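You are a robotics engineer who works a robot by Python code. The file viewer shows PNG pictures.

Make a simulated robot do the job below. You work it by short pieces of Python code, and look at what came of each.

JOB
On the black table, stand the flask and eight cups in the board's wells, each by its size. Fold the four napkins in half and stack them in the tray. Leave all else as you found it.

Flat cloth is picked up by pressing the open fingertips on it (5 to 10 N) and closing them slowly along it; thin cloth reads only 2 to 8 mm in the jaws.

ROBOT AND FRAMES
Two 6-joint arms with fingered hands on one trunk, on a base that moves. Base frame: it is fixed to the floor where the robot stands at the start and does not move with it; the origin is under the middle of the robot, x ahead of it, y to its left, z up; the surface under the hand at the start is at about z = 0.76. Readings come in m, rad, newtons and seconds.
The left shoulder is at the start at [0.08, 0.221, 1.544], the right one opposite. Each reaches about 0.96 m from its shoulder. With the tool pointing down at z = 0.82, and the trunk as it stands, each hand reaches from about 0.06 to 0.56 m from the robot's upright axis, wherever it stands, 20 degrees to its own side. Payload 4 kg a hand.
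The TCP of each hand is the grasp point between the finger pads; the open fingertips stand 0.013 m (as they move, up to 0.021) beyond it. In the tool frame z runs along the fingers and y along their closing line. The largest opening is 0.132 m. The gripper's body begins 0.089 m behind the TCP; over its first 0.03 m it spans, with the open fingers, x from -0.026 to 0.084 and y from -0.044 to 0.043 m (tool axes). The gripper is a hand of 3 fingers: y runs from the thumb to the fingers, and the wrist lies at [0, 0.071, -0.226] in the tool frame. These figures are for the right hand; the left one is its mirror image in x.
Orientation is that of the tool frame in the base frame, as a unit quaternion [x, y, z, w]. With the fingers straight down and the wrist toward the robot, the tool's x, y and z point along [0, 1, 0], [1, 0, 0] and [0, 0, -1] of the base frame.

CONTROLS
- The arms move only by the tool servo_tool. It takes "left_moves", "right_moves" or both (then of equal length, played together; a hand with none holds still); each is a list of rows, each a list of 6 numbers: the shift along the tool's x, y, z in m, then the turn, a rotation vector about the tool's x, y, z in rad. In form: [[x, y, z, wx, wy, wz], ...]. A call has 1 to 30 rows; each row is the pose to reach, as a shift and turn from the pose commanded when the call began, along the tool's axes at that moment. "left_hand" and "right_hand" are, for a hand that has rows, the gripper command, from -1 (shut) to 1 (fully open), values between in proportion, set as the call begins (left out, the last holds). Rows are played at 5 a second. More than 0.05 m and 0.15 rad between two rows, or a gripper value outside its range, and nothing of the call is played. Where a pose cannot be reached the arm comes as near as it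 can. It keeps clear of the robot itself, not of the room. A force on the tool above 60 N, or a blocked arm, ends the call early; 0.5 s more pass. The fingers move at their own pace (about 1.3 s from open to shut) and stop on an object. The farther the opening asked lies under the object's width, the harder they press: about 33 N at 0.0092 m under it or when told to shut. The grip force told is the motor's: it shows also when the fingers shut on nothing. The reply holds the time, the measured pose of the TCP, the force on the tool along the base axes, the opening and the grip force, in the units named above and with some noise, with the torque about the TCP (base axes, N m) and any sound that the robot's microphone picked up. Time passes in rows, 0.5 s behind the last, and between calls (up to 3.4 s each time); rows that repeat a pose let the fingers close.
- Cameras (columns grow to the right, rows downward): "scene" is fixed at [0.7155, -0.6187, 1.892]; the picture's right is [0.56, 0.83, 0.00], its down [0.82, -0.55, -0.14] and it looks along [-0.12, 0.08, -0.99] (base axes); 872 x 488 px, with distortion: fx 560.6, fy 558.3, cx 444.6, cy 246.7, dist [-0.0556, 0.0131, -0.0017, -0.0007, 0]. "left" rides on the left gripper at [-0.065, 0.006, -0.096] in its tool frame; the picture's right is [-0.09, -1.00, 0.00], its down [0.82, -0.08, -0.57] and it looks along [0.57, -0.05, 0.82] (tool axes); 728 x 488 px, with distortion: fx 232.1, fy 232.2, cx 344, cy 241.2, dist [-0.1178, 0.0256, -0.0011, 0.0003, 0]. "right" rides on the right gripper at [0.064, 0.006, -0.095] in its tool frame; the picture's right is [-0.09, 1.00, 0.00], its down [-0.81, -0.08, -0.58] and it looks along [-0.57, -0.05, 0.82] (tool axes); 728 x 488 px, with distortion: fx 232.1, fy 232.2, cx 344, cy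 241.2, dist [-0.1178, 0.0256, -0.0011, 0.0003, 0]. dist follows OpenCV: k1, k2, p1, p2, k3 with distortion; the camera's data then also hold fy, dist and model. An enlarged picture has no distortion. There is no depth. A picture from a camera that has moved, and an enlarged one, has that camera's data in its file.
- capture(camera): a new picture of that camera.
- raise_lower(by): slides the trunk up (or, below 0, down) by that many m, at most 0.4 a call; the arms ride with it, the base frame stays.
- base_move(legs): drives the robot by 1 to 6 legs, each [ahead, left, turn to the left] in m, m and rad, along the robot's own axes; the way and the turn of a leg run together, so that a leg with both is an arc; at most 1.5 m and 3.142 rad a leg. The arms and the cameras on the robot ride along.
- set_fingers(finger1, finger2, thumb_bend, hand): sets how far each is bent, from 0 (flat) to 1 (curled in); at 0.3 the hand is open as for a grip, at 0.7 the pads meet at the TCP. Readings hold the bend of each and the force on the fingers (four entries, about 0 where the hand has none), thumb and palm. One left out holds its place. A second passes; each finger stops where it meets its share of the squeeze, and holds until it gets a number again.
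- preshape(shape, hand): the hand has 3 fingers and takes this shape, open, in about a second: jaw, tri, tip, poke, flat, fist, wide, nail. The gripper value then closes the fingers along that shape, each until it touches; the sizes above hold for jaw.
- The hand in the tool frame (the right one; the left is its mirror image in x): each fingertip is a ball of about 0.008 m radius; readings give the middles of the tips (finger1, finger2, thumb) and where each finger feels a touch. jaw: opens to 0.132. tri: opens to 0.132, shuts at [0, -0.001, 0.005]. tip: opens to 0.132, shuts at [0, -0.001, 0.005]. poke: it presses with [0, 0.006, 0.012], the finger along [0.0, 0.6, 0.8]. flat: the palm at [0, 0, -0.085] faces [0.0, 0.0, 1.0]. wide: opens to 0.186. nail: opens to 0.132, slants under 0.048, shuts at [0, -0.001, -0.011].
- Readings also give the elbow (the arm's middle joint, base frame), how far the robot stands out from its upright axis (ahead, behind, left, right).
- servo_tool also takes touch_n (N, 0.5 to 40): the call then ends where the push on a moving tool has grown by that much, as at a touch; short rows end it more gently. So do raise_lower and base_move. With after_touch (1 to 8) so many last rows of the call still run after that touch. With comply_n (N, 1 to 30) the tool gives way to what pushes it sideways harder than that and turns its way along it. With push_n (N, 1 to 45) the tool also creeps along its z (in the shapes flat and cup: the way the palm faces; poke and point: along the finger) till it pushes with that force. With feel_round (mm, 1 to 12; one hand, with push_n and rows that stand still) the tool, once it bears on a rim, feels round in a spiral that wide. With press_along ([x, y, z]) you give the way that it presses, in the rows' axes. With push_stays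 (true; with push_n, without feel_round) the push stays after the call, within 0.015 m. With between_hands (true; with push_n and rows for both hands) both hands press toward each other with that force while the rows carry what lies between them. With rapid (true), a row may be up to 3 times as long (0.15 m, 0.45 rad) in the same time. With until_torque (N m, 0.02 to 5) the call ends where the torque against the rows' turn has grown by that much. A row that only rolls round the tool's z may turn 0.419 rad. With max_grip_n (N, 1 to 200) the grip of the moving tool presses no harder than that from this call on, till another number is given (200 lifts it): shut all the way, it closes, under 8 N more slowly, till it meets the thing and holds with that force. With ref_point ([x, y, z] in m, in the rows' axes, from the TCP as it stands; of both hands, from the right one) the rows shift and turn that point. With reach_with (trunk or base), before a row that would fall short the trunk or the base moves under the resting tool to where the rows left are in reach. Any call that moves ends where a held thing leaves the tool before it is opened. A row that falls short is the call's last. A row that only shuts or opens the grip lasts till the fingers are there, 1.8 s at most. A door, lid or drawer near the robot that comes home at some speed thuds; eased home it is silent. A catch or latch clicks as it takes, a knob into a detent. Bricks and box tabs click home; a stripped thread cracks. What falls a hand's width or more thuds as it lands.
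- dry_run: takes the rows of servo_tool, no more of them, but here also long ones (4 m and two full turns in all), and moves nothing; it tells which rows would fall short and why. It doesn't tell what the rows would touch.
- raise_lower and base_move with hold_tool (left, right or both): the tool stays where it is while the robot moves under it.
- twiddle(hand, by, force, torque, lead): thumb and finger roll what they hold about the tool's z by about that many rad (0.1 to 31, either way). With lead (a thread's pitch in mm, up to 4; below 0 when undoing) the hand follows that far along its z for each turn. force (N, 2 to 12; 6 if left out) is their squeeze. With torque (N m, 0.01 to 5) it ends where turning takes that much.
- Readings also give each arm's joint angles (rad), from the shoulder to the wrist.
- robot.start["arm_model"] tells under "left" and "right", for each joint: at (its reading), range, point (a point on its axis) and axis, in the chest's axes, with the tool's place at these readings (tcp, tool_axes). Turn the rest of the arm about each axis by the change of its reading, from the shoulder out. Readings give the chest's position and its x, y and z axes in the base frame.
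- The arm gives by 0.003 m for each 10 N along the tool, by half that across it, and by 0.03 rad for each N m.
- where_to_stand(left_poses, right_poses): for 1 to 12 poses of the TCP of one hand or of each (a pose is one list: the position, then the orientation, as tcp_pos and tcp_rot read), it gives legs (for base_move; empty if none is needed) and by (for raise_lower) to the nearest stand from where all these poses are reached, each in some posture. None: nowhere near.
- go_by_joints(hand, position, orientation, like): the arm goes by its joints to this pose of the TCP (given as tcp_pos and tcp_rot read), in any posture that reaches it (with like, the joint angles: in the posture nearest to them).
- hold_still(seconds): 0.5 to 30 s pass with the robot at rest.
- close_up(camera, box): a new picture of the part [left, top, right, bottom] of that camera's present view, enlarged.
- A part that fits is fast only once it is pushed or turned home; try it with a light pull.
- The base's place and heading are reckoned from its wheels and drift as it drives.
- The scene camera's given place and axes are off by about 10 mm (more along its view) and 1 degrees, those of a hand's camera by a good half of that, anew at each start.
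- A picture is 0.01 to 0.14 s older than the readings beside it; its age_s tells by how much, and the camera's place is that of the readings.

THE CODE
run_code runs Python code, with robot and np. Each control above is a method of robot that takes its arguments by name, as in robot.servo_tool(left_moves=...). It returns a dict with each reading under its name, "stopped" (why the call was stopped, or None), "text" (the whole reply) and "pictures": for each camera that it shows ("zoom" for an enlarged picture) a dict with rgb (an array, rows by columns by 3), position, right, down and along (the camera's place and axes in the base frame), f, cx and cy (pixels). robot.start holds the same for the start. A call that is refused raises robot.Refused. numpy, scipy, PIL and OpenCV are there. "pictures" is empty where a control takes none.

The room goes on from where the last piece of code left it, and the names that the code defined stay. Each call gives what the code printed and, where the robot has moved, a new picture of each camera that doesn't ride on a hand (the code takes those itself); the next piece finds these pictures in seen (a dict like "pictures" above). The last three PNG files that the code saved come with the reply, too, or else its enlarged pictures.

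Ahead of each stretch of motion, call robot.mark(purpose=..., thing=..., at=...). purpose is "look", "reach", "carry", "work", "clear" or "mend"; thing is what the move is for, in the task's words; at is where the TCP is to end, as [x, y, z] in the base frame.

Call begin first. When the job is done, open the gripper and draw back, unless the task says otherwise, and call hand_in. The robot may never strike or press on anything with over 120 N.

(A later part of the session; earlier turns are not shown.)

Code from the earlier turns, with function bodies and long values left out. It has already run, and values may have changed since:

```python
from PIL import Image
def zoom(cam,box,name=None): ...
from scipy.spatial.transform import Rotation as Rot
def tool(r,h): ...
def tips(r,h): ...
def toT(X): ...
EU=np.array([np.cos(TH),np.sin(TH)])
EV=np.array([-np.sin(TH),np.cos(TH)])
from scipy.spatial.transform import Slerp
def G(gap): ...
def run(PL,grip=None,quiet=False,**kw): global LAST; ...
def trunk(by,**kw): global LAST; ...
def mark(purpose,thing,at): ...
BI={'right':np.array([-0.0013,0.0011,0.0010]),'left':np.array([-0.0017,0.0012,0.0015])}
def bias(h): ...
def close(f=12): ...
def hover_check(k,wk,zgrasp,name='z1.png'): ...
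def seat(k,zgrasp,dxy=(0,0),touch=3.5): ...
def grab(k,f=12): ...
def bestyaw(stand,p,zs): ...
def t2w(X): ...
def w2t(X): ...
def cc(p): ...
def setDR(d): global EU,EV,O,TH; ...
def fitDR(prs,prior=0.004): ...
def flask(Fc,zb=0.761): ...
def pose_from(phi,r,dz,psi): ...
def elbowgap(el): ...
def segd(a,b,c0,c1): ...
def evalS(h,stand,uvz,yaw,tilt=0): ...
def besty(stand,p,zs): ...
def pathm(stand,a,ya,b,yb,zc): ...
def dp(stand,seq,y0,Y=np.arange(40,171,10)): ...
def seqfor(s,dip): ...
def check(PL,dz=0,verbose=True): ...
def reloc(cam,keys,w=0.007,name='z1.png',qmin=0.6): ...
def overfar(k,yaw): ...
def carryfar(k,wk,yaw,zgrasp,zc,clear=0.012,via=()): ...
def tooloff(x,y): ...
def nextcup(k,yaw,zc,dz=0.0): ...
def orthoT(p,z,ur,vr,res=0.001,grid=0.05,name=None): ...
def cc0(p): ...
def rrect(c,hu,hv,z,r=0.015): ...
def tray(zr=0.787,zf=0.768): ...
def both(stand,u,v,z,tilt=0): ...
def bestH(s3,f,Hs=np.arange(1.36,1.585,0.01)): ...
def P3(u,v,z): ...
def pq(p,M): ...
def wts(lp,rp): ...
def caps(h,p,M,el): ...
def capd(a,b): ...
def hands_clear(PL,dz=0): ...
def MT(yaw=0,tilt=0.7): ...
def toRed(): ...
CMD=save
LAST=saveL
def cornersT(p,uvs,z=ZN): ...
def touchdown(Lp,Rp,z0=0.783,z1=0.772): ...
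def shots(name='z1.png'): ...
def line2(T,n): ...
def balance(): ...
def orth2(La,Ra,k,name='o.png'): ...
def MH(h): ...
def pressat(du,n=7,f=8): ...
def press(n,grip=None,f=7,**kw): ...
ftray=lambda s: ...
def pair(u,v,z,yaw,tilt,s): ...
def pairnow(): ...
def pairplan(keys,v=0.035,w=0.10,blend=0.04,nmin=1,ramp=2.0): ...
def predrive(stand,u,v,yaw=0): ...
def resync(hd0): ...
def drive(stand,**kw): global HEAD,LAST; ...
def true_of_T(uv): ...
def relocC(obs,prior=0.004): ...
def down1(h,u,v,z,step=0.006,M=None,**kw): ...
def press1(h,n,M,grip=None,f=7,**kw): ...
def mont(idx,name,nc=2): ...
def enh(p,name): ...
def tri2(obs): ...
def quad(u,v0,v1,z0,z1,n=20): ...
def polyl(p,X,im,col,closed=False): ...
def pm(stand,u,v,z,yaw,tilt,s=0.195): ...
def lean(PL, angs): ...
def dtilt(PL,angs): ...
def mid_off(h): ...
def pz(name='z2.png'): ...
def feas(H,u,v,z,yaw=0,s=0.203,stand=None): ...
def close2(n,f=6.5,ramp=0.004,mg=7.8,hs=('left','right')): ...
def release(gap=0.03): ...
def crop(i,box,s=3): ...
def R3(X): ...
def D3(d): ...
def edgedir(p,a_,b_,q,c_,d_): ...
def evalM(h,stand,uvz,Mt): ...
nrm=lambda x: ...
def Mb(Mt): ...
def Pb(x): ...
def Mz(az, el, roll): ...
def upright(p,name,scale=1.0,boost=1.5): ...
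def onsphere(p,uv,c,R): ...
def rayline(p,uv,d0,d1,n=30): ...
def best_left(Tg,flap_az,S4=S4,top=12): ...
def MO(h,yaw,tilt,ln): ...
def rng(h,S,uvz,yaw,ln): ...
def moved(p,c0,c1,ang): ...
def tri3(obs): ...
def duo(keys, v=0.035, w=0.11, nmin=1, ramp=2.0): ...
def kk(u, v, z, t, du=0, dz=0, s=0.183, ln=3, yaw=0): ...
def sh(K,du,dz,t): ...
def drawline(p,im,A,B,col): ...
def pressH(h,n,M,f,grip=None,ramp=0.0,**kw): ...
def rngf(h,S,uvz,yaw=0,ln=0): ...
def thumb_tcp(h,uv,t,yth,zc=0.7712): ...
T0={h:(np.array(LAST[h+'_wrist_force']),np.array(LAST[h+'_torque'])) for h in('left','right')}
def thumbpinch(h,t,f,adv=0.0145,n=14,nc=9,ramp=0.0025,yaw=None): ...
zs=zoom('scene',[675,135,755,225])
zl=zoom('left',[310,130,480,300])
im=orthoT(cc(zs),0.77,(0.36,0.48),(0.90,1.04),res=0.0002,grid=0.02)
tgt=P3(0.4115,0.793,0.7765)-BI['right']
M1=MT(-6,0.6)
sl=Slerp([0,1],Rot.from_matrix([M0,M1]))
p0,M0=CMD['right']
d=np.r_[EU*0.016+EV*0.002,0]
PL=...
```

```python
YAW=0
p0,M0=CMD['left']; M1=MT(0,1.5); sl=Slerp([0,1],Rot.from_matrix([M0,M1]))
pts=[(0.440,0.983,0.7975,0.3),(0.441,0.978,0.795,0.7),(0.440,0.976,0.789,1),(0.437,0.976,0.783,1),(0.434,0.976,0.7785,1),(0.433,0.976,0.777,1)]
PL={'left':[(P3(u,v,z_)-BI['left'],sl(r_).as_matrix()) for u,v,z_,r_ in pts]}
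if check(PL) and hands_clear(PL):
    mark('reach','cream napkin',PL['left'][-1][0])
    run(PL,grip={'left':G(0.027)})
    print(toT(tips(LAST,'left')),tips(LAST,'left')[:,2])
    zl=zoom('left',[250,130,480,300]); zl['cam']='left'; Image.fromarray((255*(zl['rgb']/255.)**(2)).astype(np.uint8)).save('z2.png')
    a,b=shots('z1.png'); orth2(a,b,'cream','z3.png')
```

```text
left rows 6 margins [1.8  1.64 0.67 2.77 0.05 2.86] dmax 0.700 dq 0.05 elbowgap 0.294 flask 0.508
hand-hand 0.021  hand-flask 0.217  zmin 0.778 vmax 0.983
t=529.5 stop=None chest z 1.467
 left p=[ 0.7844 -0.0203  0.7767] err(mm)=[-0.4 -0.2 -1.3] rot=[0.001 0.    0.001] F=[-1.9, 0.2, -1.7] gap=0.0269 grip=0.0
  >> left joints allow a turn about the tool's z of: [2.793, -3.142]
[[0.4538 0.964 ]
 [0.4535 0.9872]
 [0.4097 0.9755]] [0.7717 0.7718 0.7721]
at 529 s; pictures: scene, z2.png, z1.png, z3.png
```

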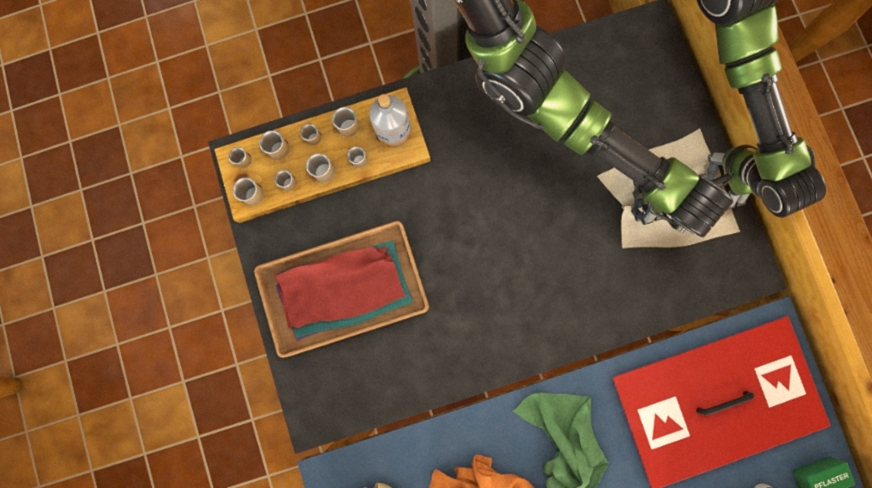

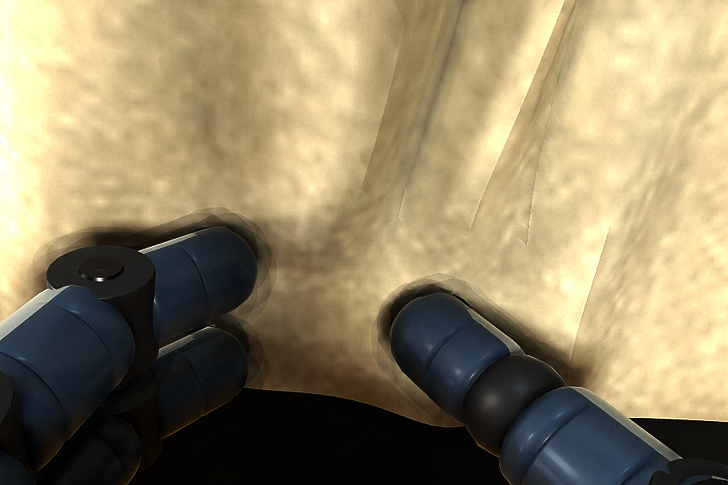

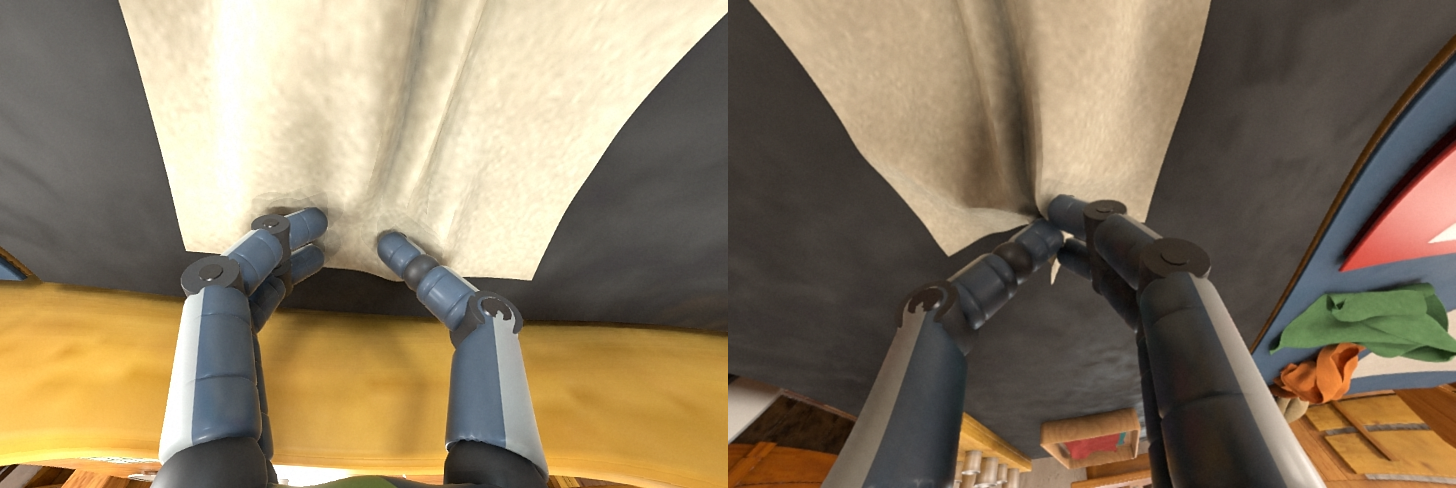

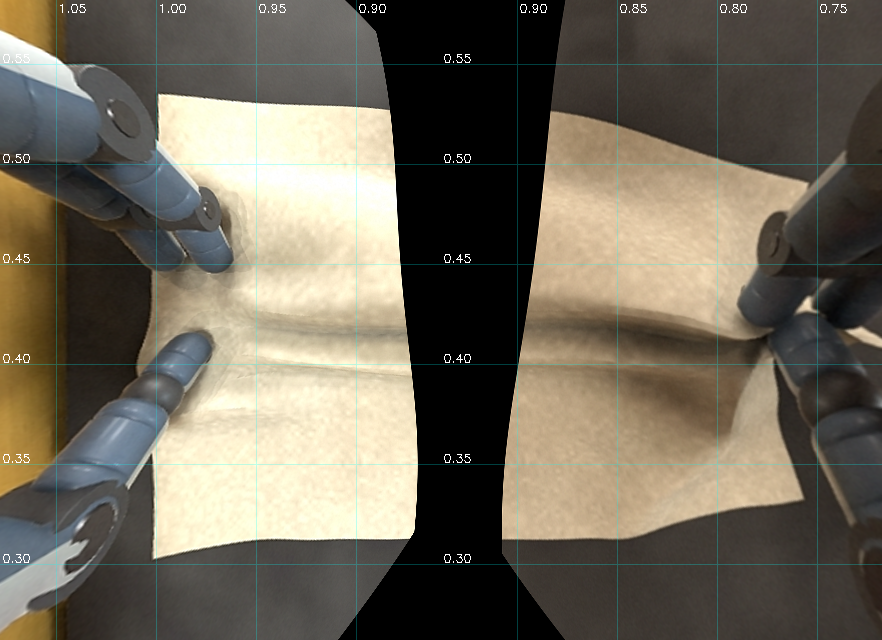

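```python
p0,M0=CMD['left']; M=MT(0,3); p1=p0+np.r_[-0.0035*EU,0.0005]
mark('work','cream napkin',P3(0.445,0.976,0.775))
run({'left':[((p0+p1)/2,MT(0,2.2)),(p1,M)]},grip={'left':G(0.033)})
r=pressH('left',4,M,3.5); print(tips(r,'left')[:,2],toT(tips(r,'left')))
p1=CMD['left'][0].copy(); d=M[:,1]*[1,1,0]; adv=0.016; n=15; nc=9
A={'left':[(p1+d*adv*min(1,(i+1)/nc)-[0,0,0.003*min(1,(i+1)/nc)],M) for i in range(n)]}
r=run(A,grip={'left':-1},push_n=3.5,max_grip_n=7.8)
p,Mm=tool(r,'left'); CMD['left']=(p-BI['left']*[1,1,0],Mm) if (r['stopped'] and 'measured' in r['stopped']) else (np.array([*A['left'][-1][0][:2],p[2]-0.0012]),M)
print(r['left_fingertips'],toT(tips(r,'left')),tips(r,'left')[:,2])
zl=zoom('left',[250,130,480,300]); zl['cam']='left'; Image.fromarray((255*(zl['rgb']/255.)**(1.6)).astype(np.uint8)).save('z2.png')
a,b=shots('z1.png'); orth2(a,b,'cream','z3.png')
```

```text
t=530.4 stop=None chest z 1.467
 left p=[ 0.7812 -0.0196  0.7779] err(mm)=[-0.3 -0.5 -0.6] rot=[0.001 0.002 0.002] F=[-1.3, 0.3, -2.5] gap=0.0326 grip=0.1
  >> left joints allow a turn about the tool's z of: [2.793, -3.142]
t=531.5 stop=None chest z 1.467
 left p=[ 0.7811 -0.0198  0.7757] err(mm)=[0. 0. 0.] rot=[0.003 0.009 0.001] F=[-3.2, 1.1, 6.5] gap=0.0337 grip=0.1
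  >> left joints allow a turn about the tool's z of: [2.793, -3.142]
left [[-0.0116, 0.0237, 0.0049], [0.0124, 0.0252, 0.0048], [-0.0006, -0.0264, 0.0035]]
[0.7718 0.772  0.7711] [[0.4526 0.964 ]
 [0.4541 0.988 ]
 [0.4025 0.975 ]]
t=535.0 stop=None chest z 1.467
 left p=[ 0.7961 -0.0239  0.7737] err(mm)=[0. 0. 0.] rot=[0.003 0.006 0.002] F=[-4.1, 2.8, 2.9] gap=0.0072 grip=7.8
  >> left joints allow a turn about the tool's z of: [2.793, -3.142]
[[-0.0121, -0.0059, 0.0026], [0.0125, -0.0059, 0.0023], [-0.0003, -0.0205, 0.002]] [[0.4385 0.9638]
 [0.4385 0.9884]
 [0.4239 0.9755]] [0.7708 0.7711 0.7708]
at 535 s; pictures: scene, z2.png, z1.png, z3.png
```

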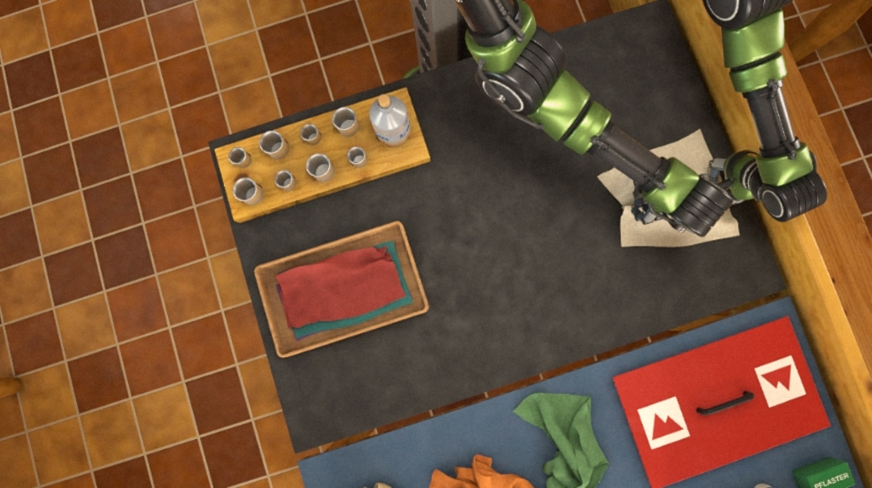

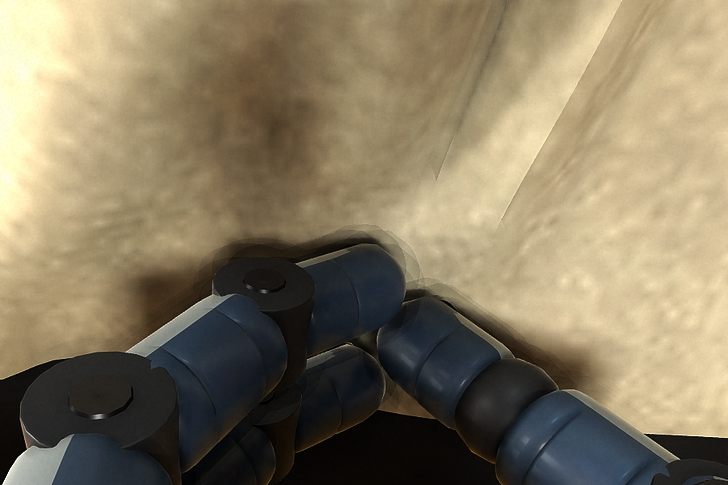

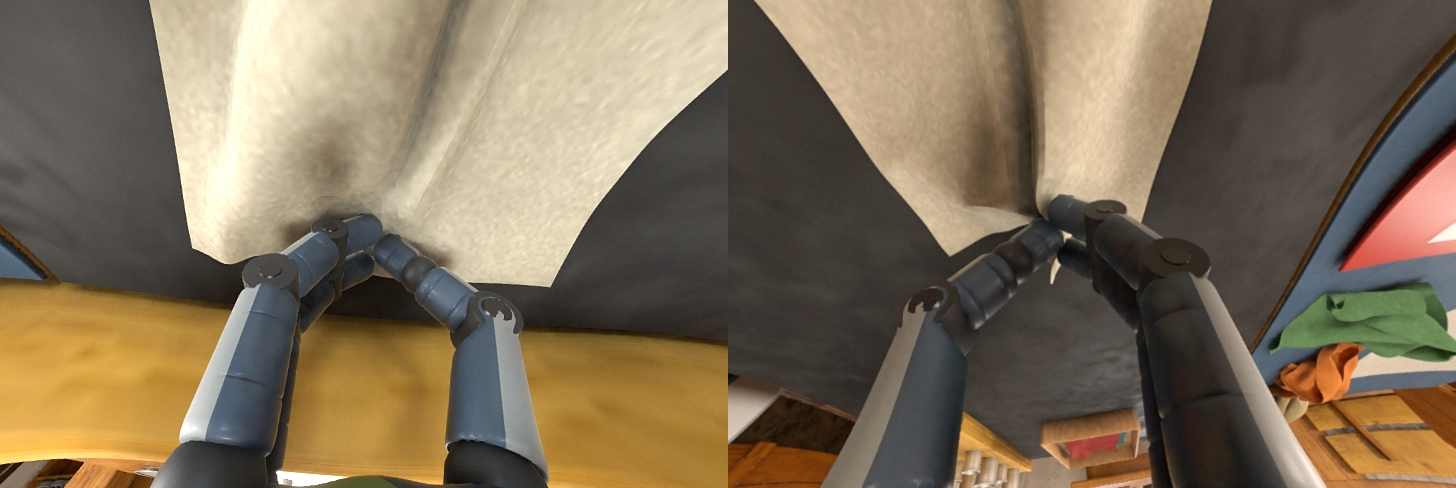

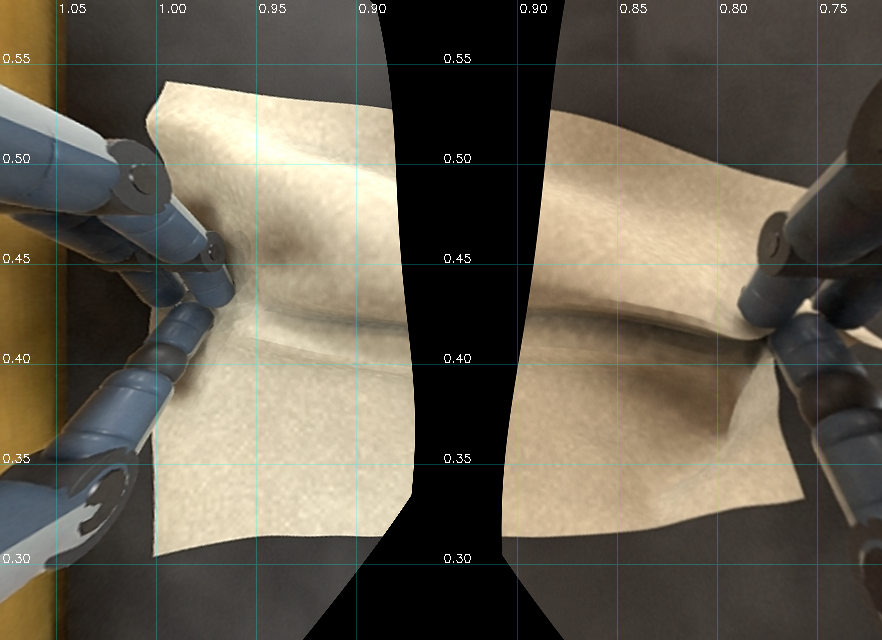

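```python
mark('mend','cream napkin, raise the crest',P3(0.428,0.795,0.875))
p0,M0=CMD['left']
run({'left':[(p0+[0,0,0.004],M0)]},grip={'left':G(0.014)})
trunk(0.05)
print(R3(tool(LAST,'left')[0]),R3(tool(LAST,'right')[0]),LAST['right_fingertips'])
pz(); a,b=shots('z1.png'); orth2(a,b,'cream','z3.png')
```

```text
t=535.9 stop=None chest z 1.467
 left p=[ 0.7965 -0.0245  0.7763] err(mm)=[-0.3 -0.9 -0.2] rot=[-0.001  0.001  0.002] F=[-1.0, 0.6, -2.0] gap=0.0133 grip=0.1
  >> left joints allow a turn about the tool's z of: [2.793, -3.142]
t=537.1 stop=None chest z 1.517
 left p=[ 0.7963 -0.0243  0.8258] err(mm)=[-0.5 -0.7 -0.7] rot=[-0.001  0.001  0.002] F=[-1.7, 0.6, -2.0] gap=0.0144 grip=0.1
 right p=[ 0.7296 -0.1921  0.8753] err(mm)=[0.8 0.3 0.3] rot=[ 0.003  0.003 -0.003] F=[1.3, 1.8, 1.1] gap=0.0000 grip=7.9
[0.4446 0.9755 0.8258] [0.4276 0.7958 0.8753] [[0.012, 0.0035, 0.0069], [-0.0114, 0.0038, 0.0062], [0.0002, -0.009, 0.0041]]
at 537 s; pictures: scene, z2.png, z1.png, z3.png
```

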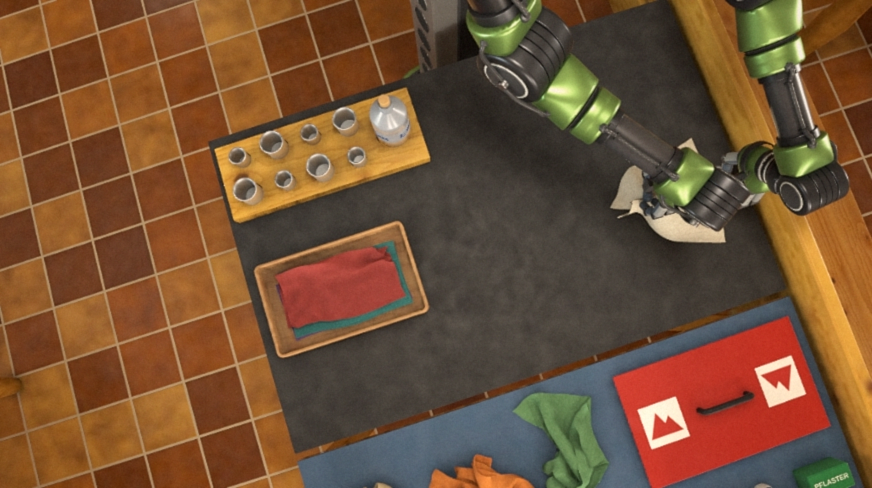

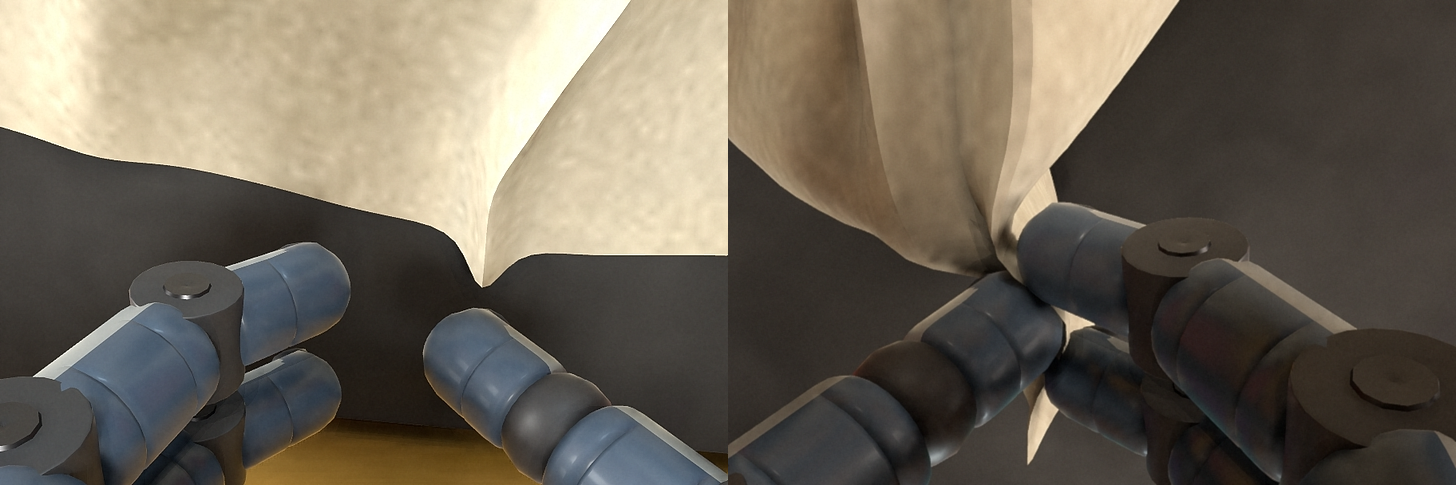

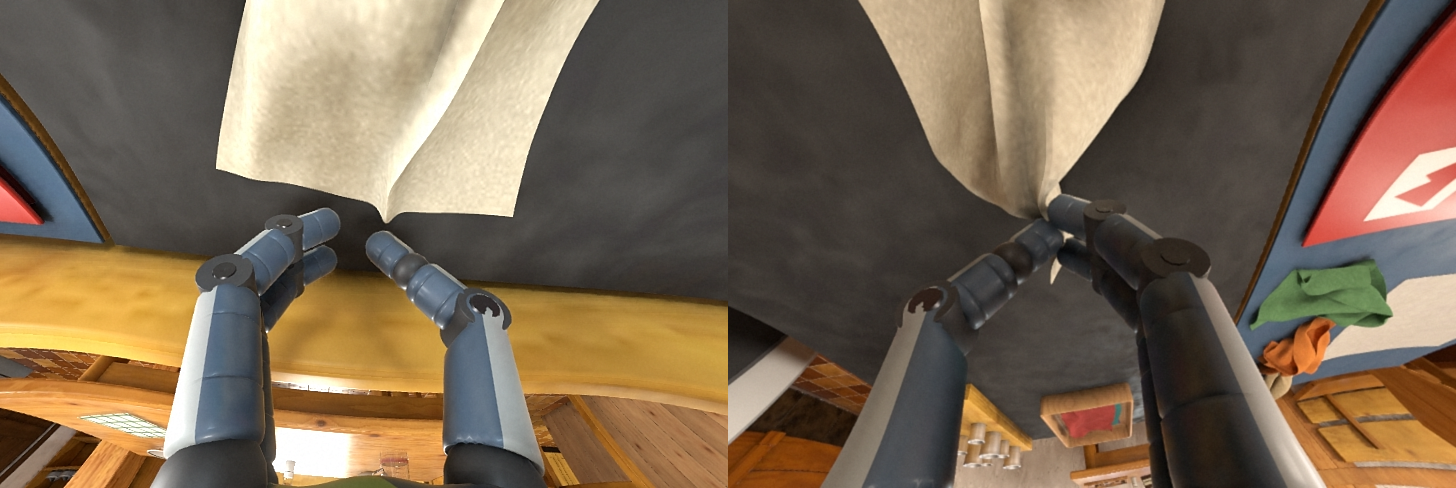

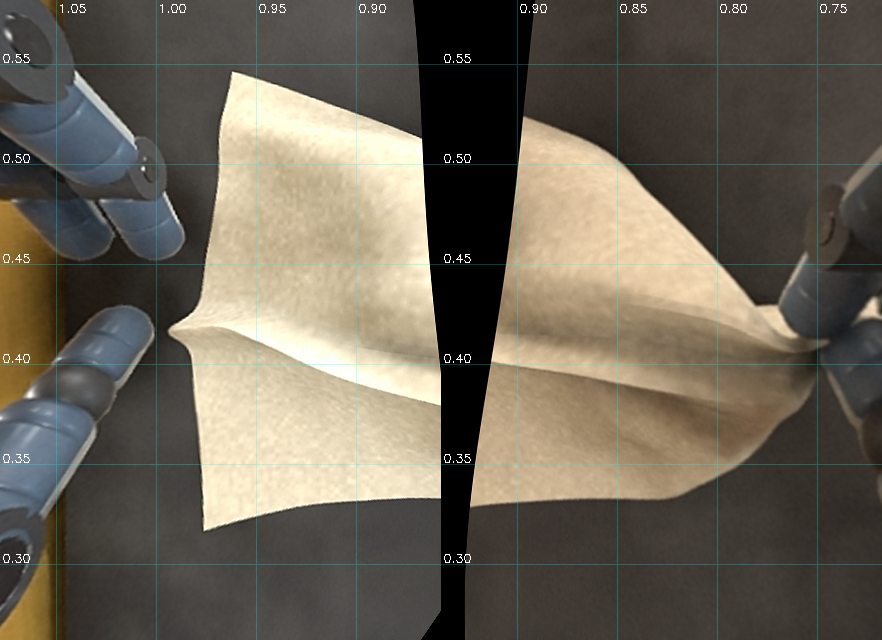

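```python
print(cornersT(a,[(217,168),(513,216)]))
YAW=-3
for h in CMD: CMD[h]=(tool(LAST,h)[0]-BI[h]*0,CMD[h][1]) if False else CMD[h]
L0=[*R3(CMD['left'][0]),0,3,0]; R0=[*R3(CMD['right'][0]),-3,5.6,0]
keys=[L0+R0,[0.4335,0.954,0.8265,-3,-0.4,0, R0[0],R0[1]+0.003,R0[2]-0.002,-3,6,13]]
PL=duo(keys,v=0.012,w=0.07)
if check(PL) and hands_clear(PL):
    mark('reach','cream napkin',P3(0.4335,0.954,0.7765))
    run(PL,grip={'left':G(0.04)})
    trunk(-0.047)
    print(R3(tool(LAST,'left')[0]),toT(tips(LAST,'left')),tips(LAST,'left')[:,2])
    T0['left']=(np.array(LAST['left_wrist_force']),np.array(LAST['left_torque']))
    zl=zoom('left',[230,110,480,300]); zl['cam']='left'; Image.fromarray((255*(zl['rgb']/255.)**(1.6)).astype(np.uint8)).save('z2.png')
    a,b=shots('z1.png'); orth2(a,b,'cream','z3.png')
```

```text
[[0.5464 0.9621]
 [0.3168 0.9763]]
spacing [0.186 0.179 0.172 0.165 0.163]
left rows 5 margins [1.75 1.61 0.58 2.76 0.13 2.86] dmax 0.706 dq 0.01 elbowgap 0.307 flask 0.526
right rows 5 margins [1.42 1.46 1.02 2.35 0.12 2.26] dmax 0.659 dq 0.05 elbowgap 0.212 flask 0.209
hand-hand 0.032  hand-flask 0.219  zmin 0.826 vmax 0.974
t=539.1 stop=None chest z 1.517
 left p=[ 0.7794 -0.0428  0.8259] err(mm)=[-0.2 -0.9 -0.6] rot=[ 0.003 -0.     0.   ] F=[-1.5, 0.8, -1.5] gap=0.0399 grip=0.1
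 right p=[ 0.7311 -0.1893  0.8737] err(mm)=[1.5 0.2 0.7] rot=[ 0.004  0.002 -0.004] F=[0.4, 1.9, 1.3] gap=0.0000 grip=7.5
  >> left joints allow a turn about the tool's z of: [2.793, -3.142] | right joints allow a turn about the tool's z of: [2.269, -3.665]
t=540.4 stop=None chest z 1.470
 left p=[ 0.7788 -0.0426  0.7795] err(mm)=[-0.8 -0.7 -0.3] rot=[ 0.003 -0.     0.   ] F=[-1.5, 1.0, -1.9] gap=0.0399 grip=0.0
 right p=[ 0.7303 -0.1896  0.8273] err(mm)=[ 0.7 -0.1  1. ] rot=[ 0.004  0.001 -0.001] F=[0.2, 2.0, 1.5] gap=0.0000 grip=7.8
[0.4329 0.9531 0.7795] [[0.4605 0.9399]
 [0.4612 0.9643]
 [0.4042 0.9549]] [0.7737 0.7745 0.7766]
at 541 s; pictures: scene, z2.png, z1.png, z3.png
```

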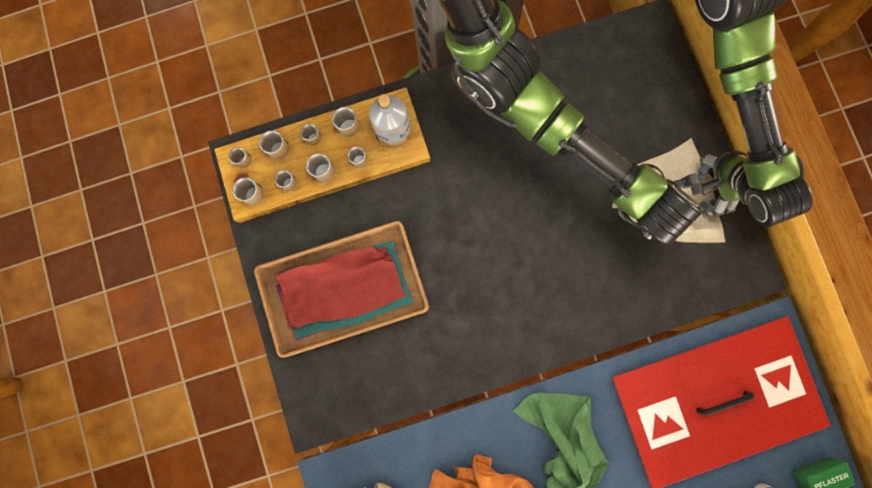

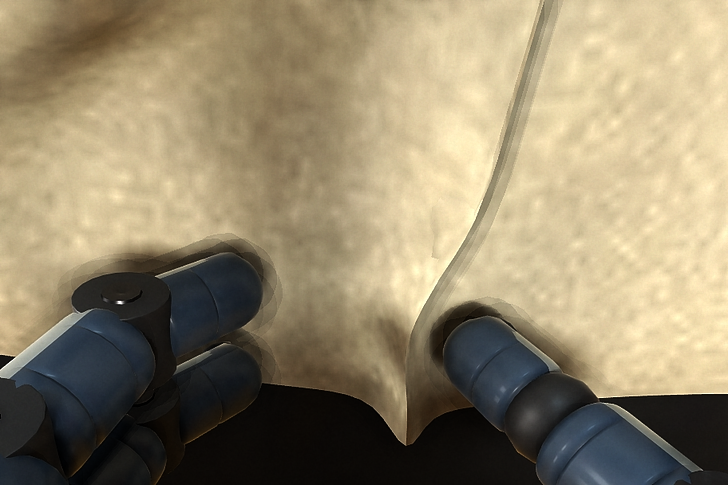

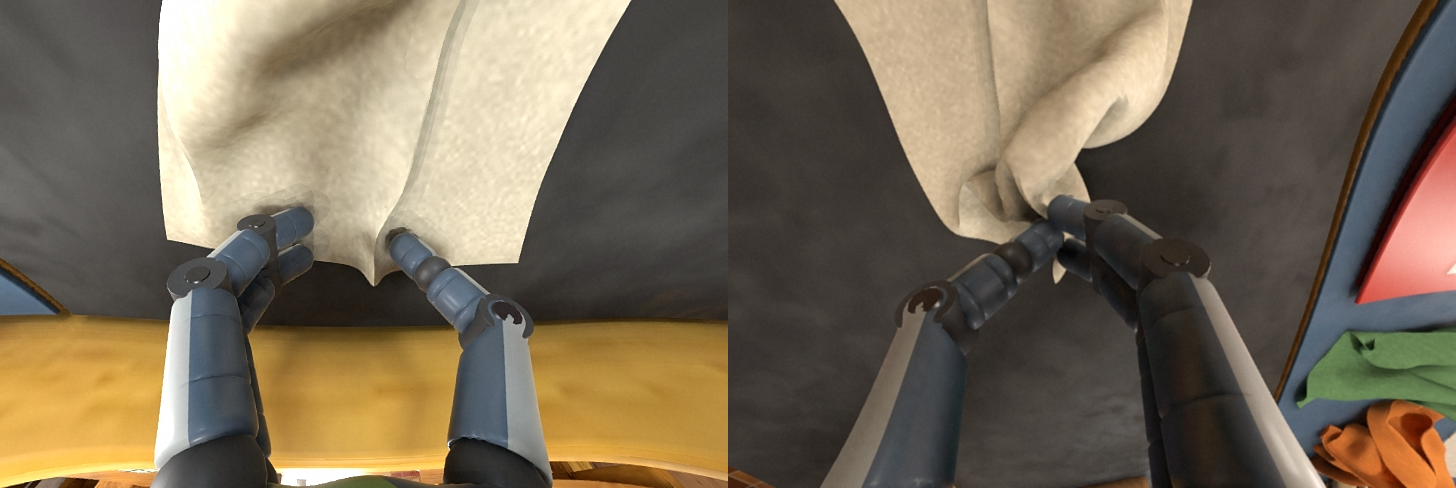

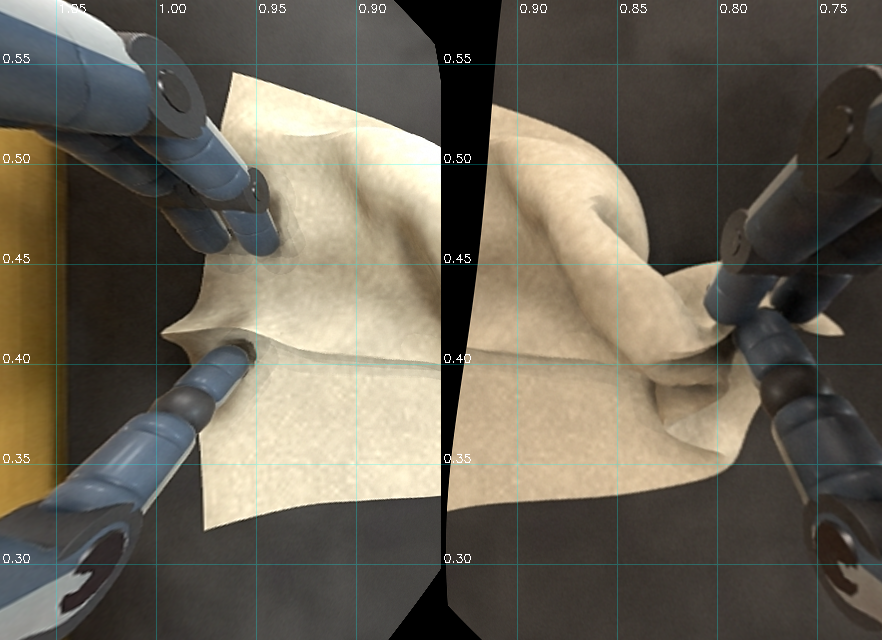

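```python
Ml=MT(-3,-0.2); p0=CMD['left'][0].copy()
run({'left':[(p0-[0,0,0.002],Ml),(p0-[0,0,0.004],Ml)]})
T0['left']=(np.array(LAST['left_wrist_force']),np.array(LAST['left_torque'])) if LAST['left_wrist_force'][2]<-1 else T0['left']
r=pressH('left',4,Ml,4.8); balance(); print(tips(r,'left')[:,2])
```

```text
t=541.7 stop=None chest z 1.470
 left p=[ 0.7794 -0.0425  0.7751] err(mm)=[-0.2 -0.6 -0.7] rot=[ 0.004  0.003 -0.001] F=[-1.9, -0.4, -0.7] gap=0.0399 grip=0.1
  >> left joints allow a turn about the tool's z of: [2.793, -3.142]
t=542.6 stop=None chest z 1.470
 left p=[ 0.7798 -0.0429  0.7748] err(mm)=[0. 0. 0.] rot=[ 0.002 -0.001  0.   ] F=[-2.8, 0.7, 6.9] gap=0.0400 grip=0.1
  >> left joints allow a turn about the tool's z of: [2.793, -3.142]
left [[-0.0116, 0.0265, 0.0052], [0.0125, 0.0275, 0.005], [0.0003, -0.0288, 0.0031]]
left Fz 8.8  centre of push x 0.0074 y 0.0200  tilt -0.19 roll 0.13 z 0.7748
right Fz -0.7  centre of push x 0.1650 y 0.1250  tilt 5.83 roll 13.14 z 0.8272
[0.7695 0.7697 0.7718]
at 543 s; pictures: scene
```

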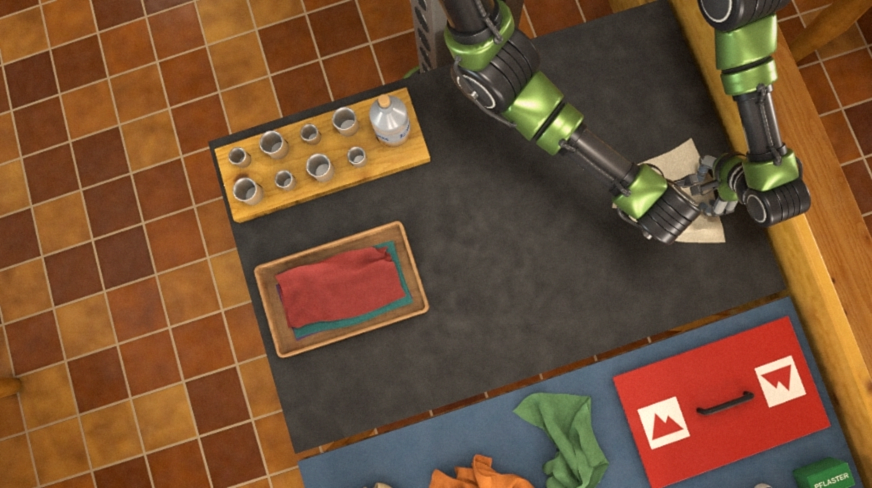

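```python
mark('work','cream napkin',P3(0.4335,0.954,0.774))
r=pressH('left',16,MT(-3,0.1),4.3,grip=-1,ramp=0.003,max_grip_n=7.8); print(toT(tips(r,'left')),tips(r,'left')[:,2])
zl=zoom('left',[250,130,460,300]); zl['cam']='left'; Image.fromarray((255*(zl['rgb']/255.)**(1.6)).astype(np.uint8)).save('z2.png')
a,b=shots('z1.png'); orth2(a,b,'cream','z3.png')
```

```text
t=546.0 stop=None chest z 1.470
 left p=[ 0.7799 -0.0432  0.7739] err(mm)=[0. 0. 0.] rot=[0.002 0.    0.   ] F=[-2.0, -0.1, 4.7] gap=0.0081 grip=7.6
  >> left joints allow a turn about the tool's z of: [2.793, -3.142]
left [[-0.0124, 0.0123, 0.0041], [0.0125, 0.0162, 0.0042], [0.0002, -0.0039, 0.0024]]
[[0.4458 0.9398]
 [0.451  0.9644]
 [0.4303 0.9532]] [0.7698 0.7697 0.7715]
at 546 s; pictures: scene, z2.png, z1.png, z3.png
```

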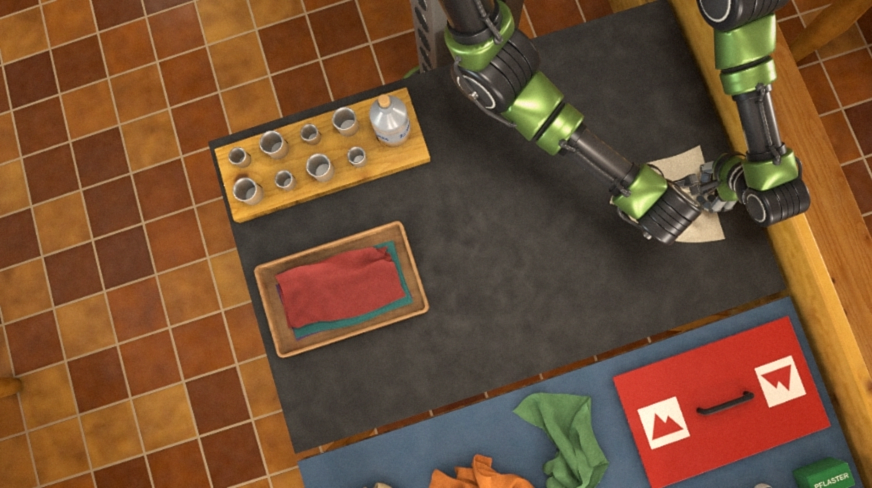

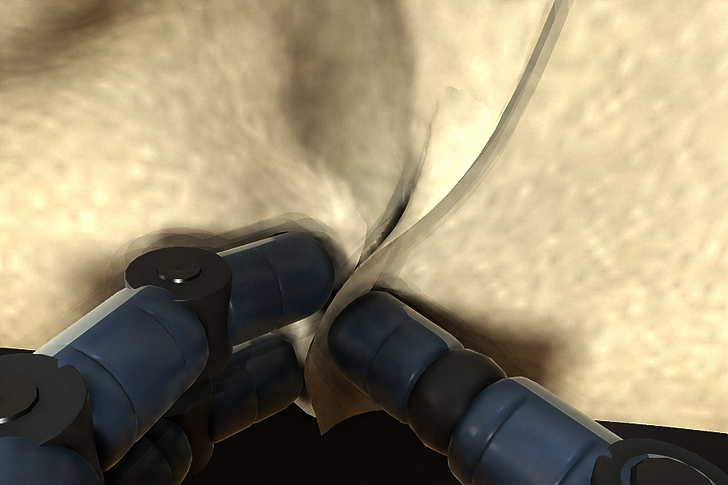

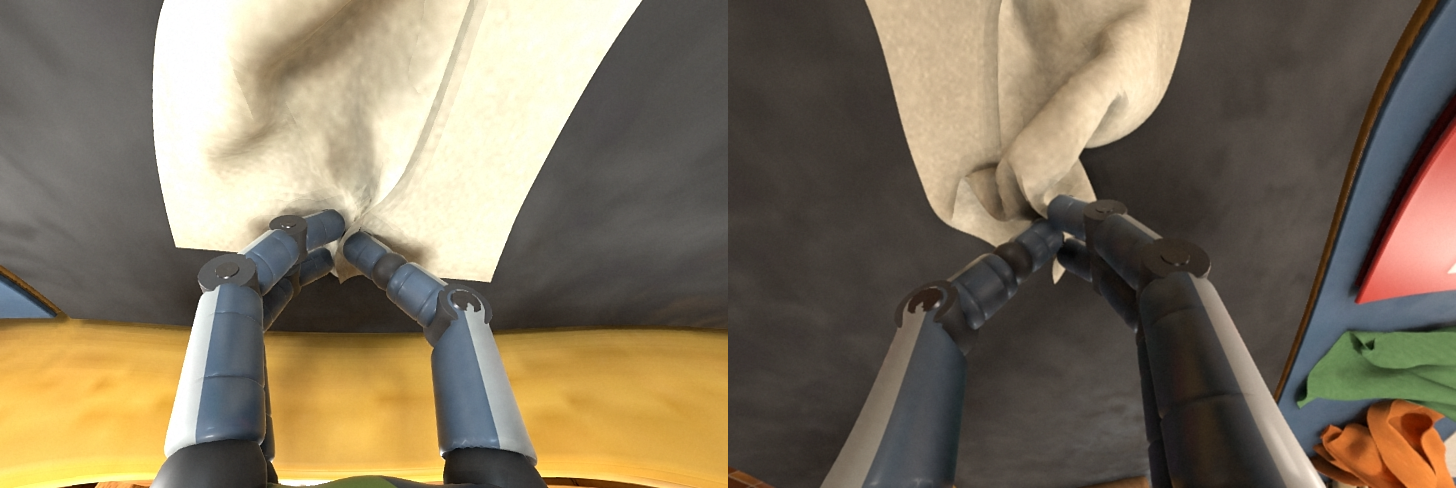

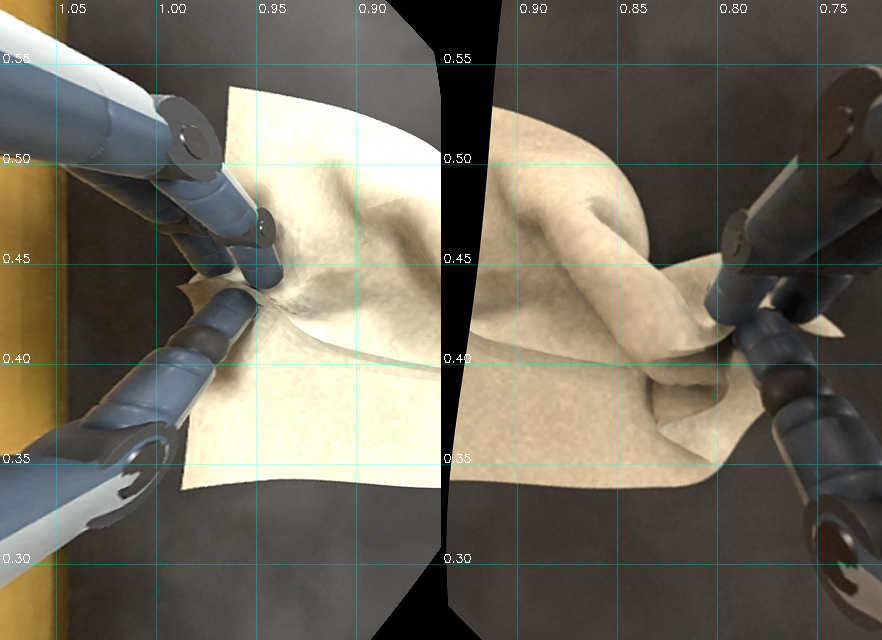

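```python
L0=[*R3(CMD['left'][0]),-3,0.1,0]; R0=[*R3(CMD['right'][0]),-3,6,13]
keys=[L0+R0,[L0[0],L0[1],0.779,-3,0.5,0]+R0,[L0[0]-0.002,0.957,0.797,-2,6,1, R0[0],0.794,0.828,-2,7,10],[0.426,0.966,0.83,0,14,3, 0.431,0.782,0.83,0,12,4]]
PL=duo(keys,v=0.009,w=0.06,ramp=3.0)
if check(PL) and hands_clear(PL):
    mark('work','cream napkin',Pb(keys[-1][:3]))
    run(PL); print(LAST['left_fingertips'],LAST['right_fingertips'])
    pz(); a,b=shots('z1.png'); orth2(a,b,'cream','z3.png')
```

```text
spacing [0.164 0.163 0.163 0.166 0.169 0.174 0.179 0.182 0.184]
left rows 9 margins [1.75 1.4  0.56 2.77 0.02 2.81] dmax 0.708 dq 0.15 elbowgap 0.220 flask 0.479
right rows 9 margins [1.42 1.45 1.12 2.35 0.14 2.34] dmax 0.642 dq 0.03 elbowgap 0.204 flask 0.173
hand-hand 0.020  hand-flask 0.182  zmin 0.775 vmax 0.966
t=548.3 stop=None chest z 1.470
 left p=[ 0.775  -0.0285  0.8297] err(mm)=[-0.8 -0.3 -0.3] rot=[-0.003  0.001 -0.004] F=[-1.2, 0.3, -2.1] gap=0.0068 grip=7.5
 right p=[ 0.7302 -0.2063  0.8307] err(mm)=[ 1.2 -0.1  0.7] rot=[-0.001 -0.002 -0.003] F=[1.0, 2.0, 1.4] gap=0.0000 grip=7.9
  >> left joints allow a turn about the tool's z of: [2.793, -3.142] | right joints allow a turn about the tool's z of: [2.269, -3.84]
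[[-0.0115, 0.011, 0.0043], [0.0125, 0.0153, 0.0038], [-0.0002, -0.0024, 0.0016]] [[0.012, 0.0035, 0.0069], [-0.0122, 0.0031, 0.0059], [0.0002, -0.009, 0.0041]]
at 548 s; pictures: scene, z2.png, z1.png, z3.png
```

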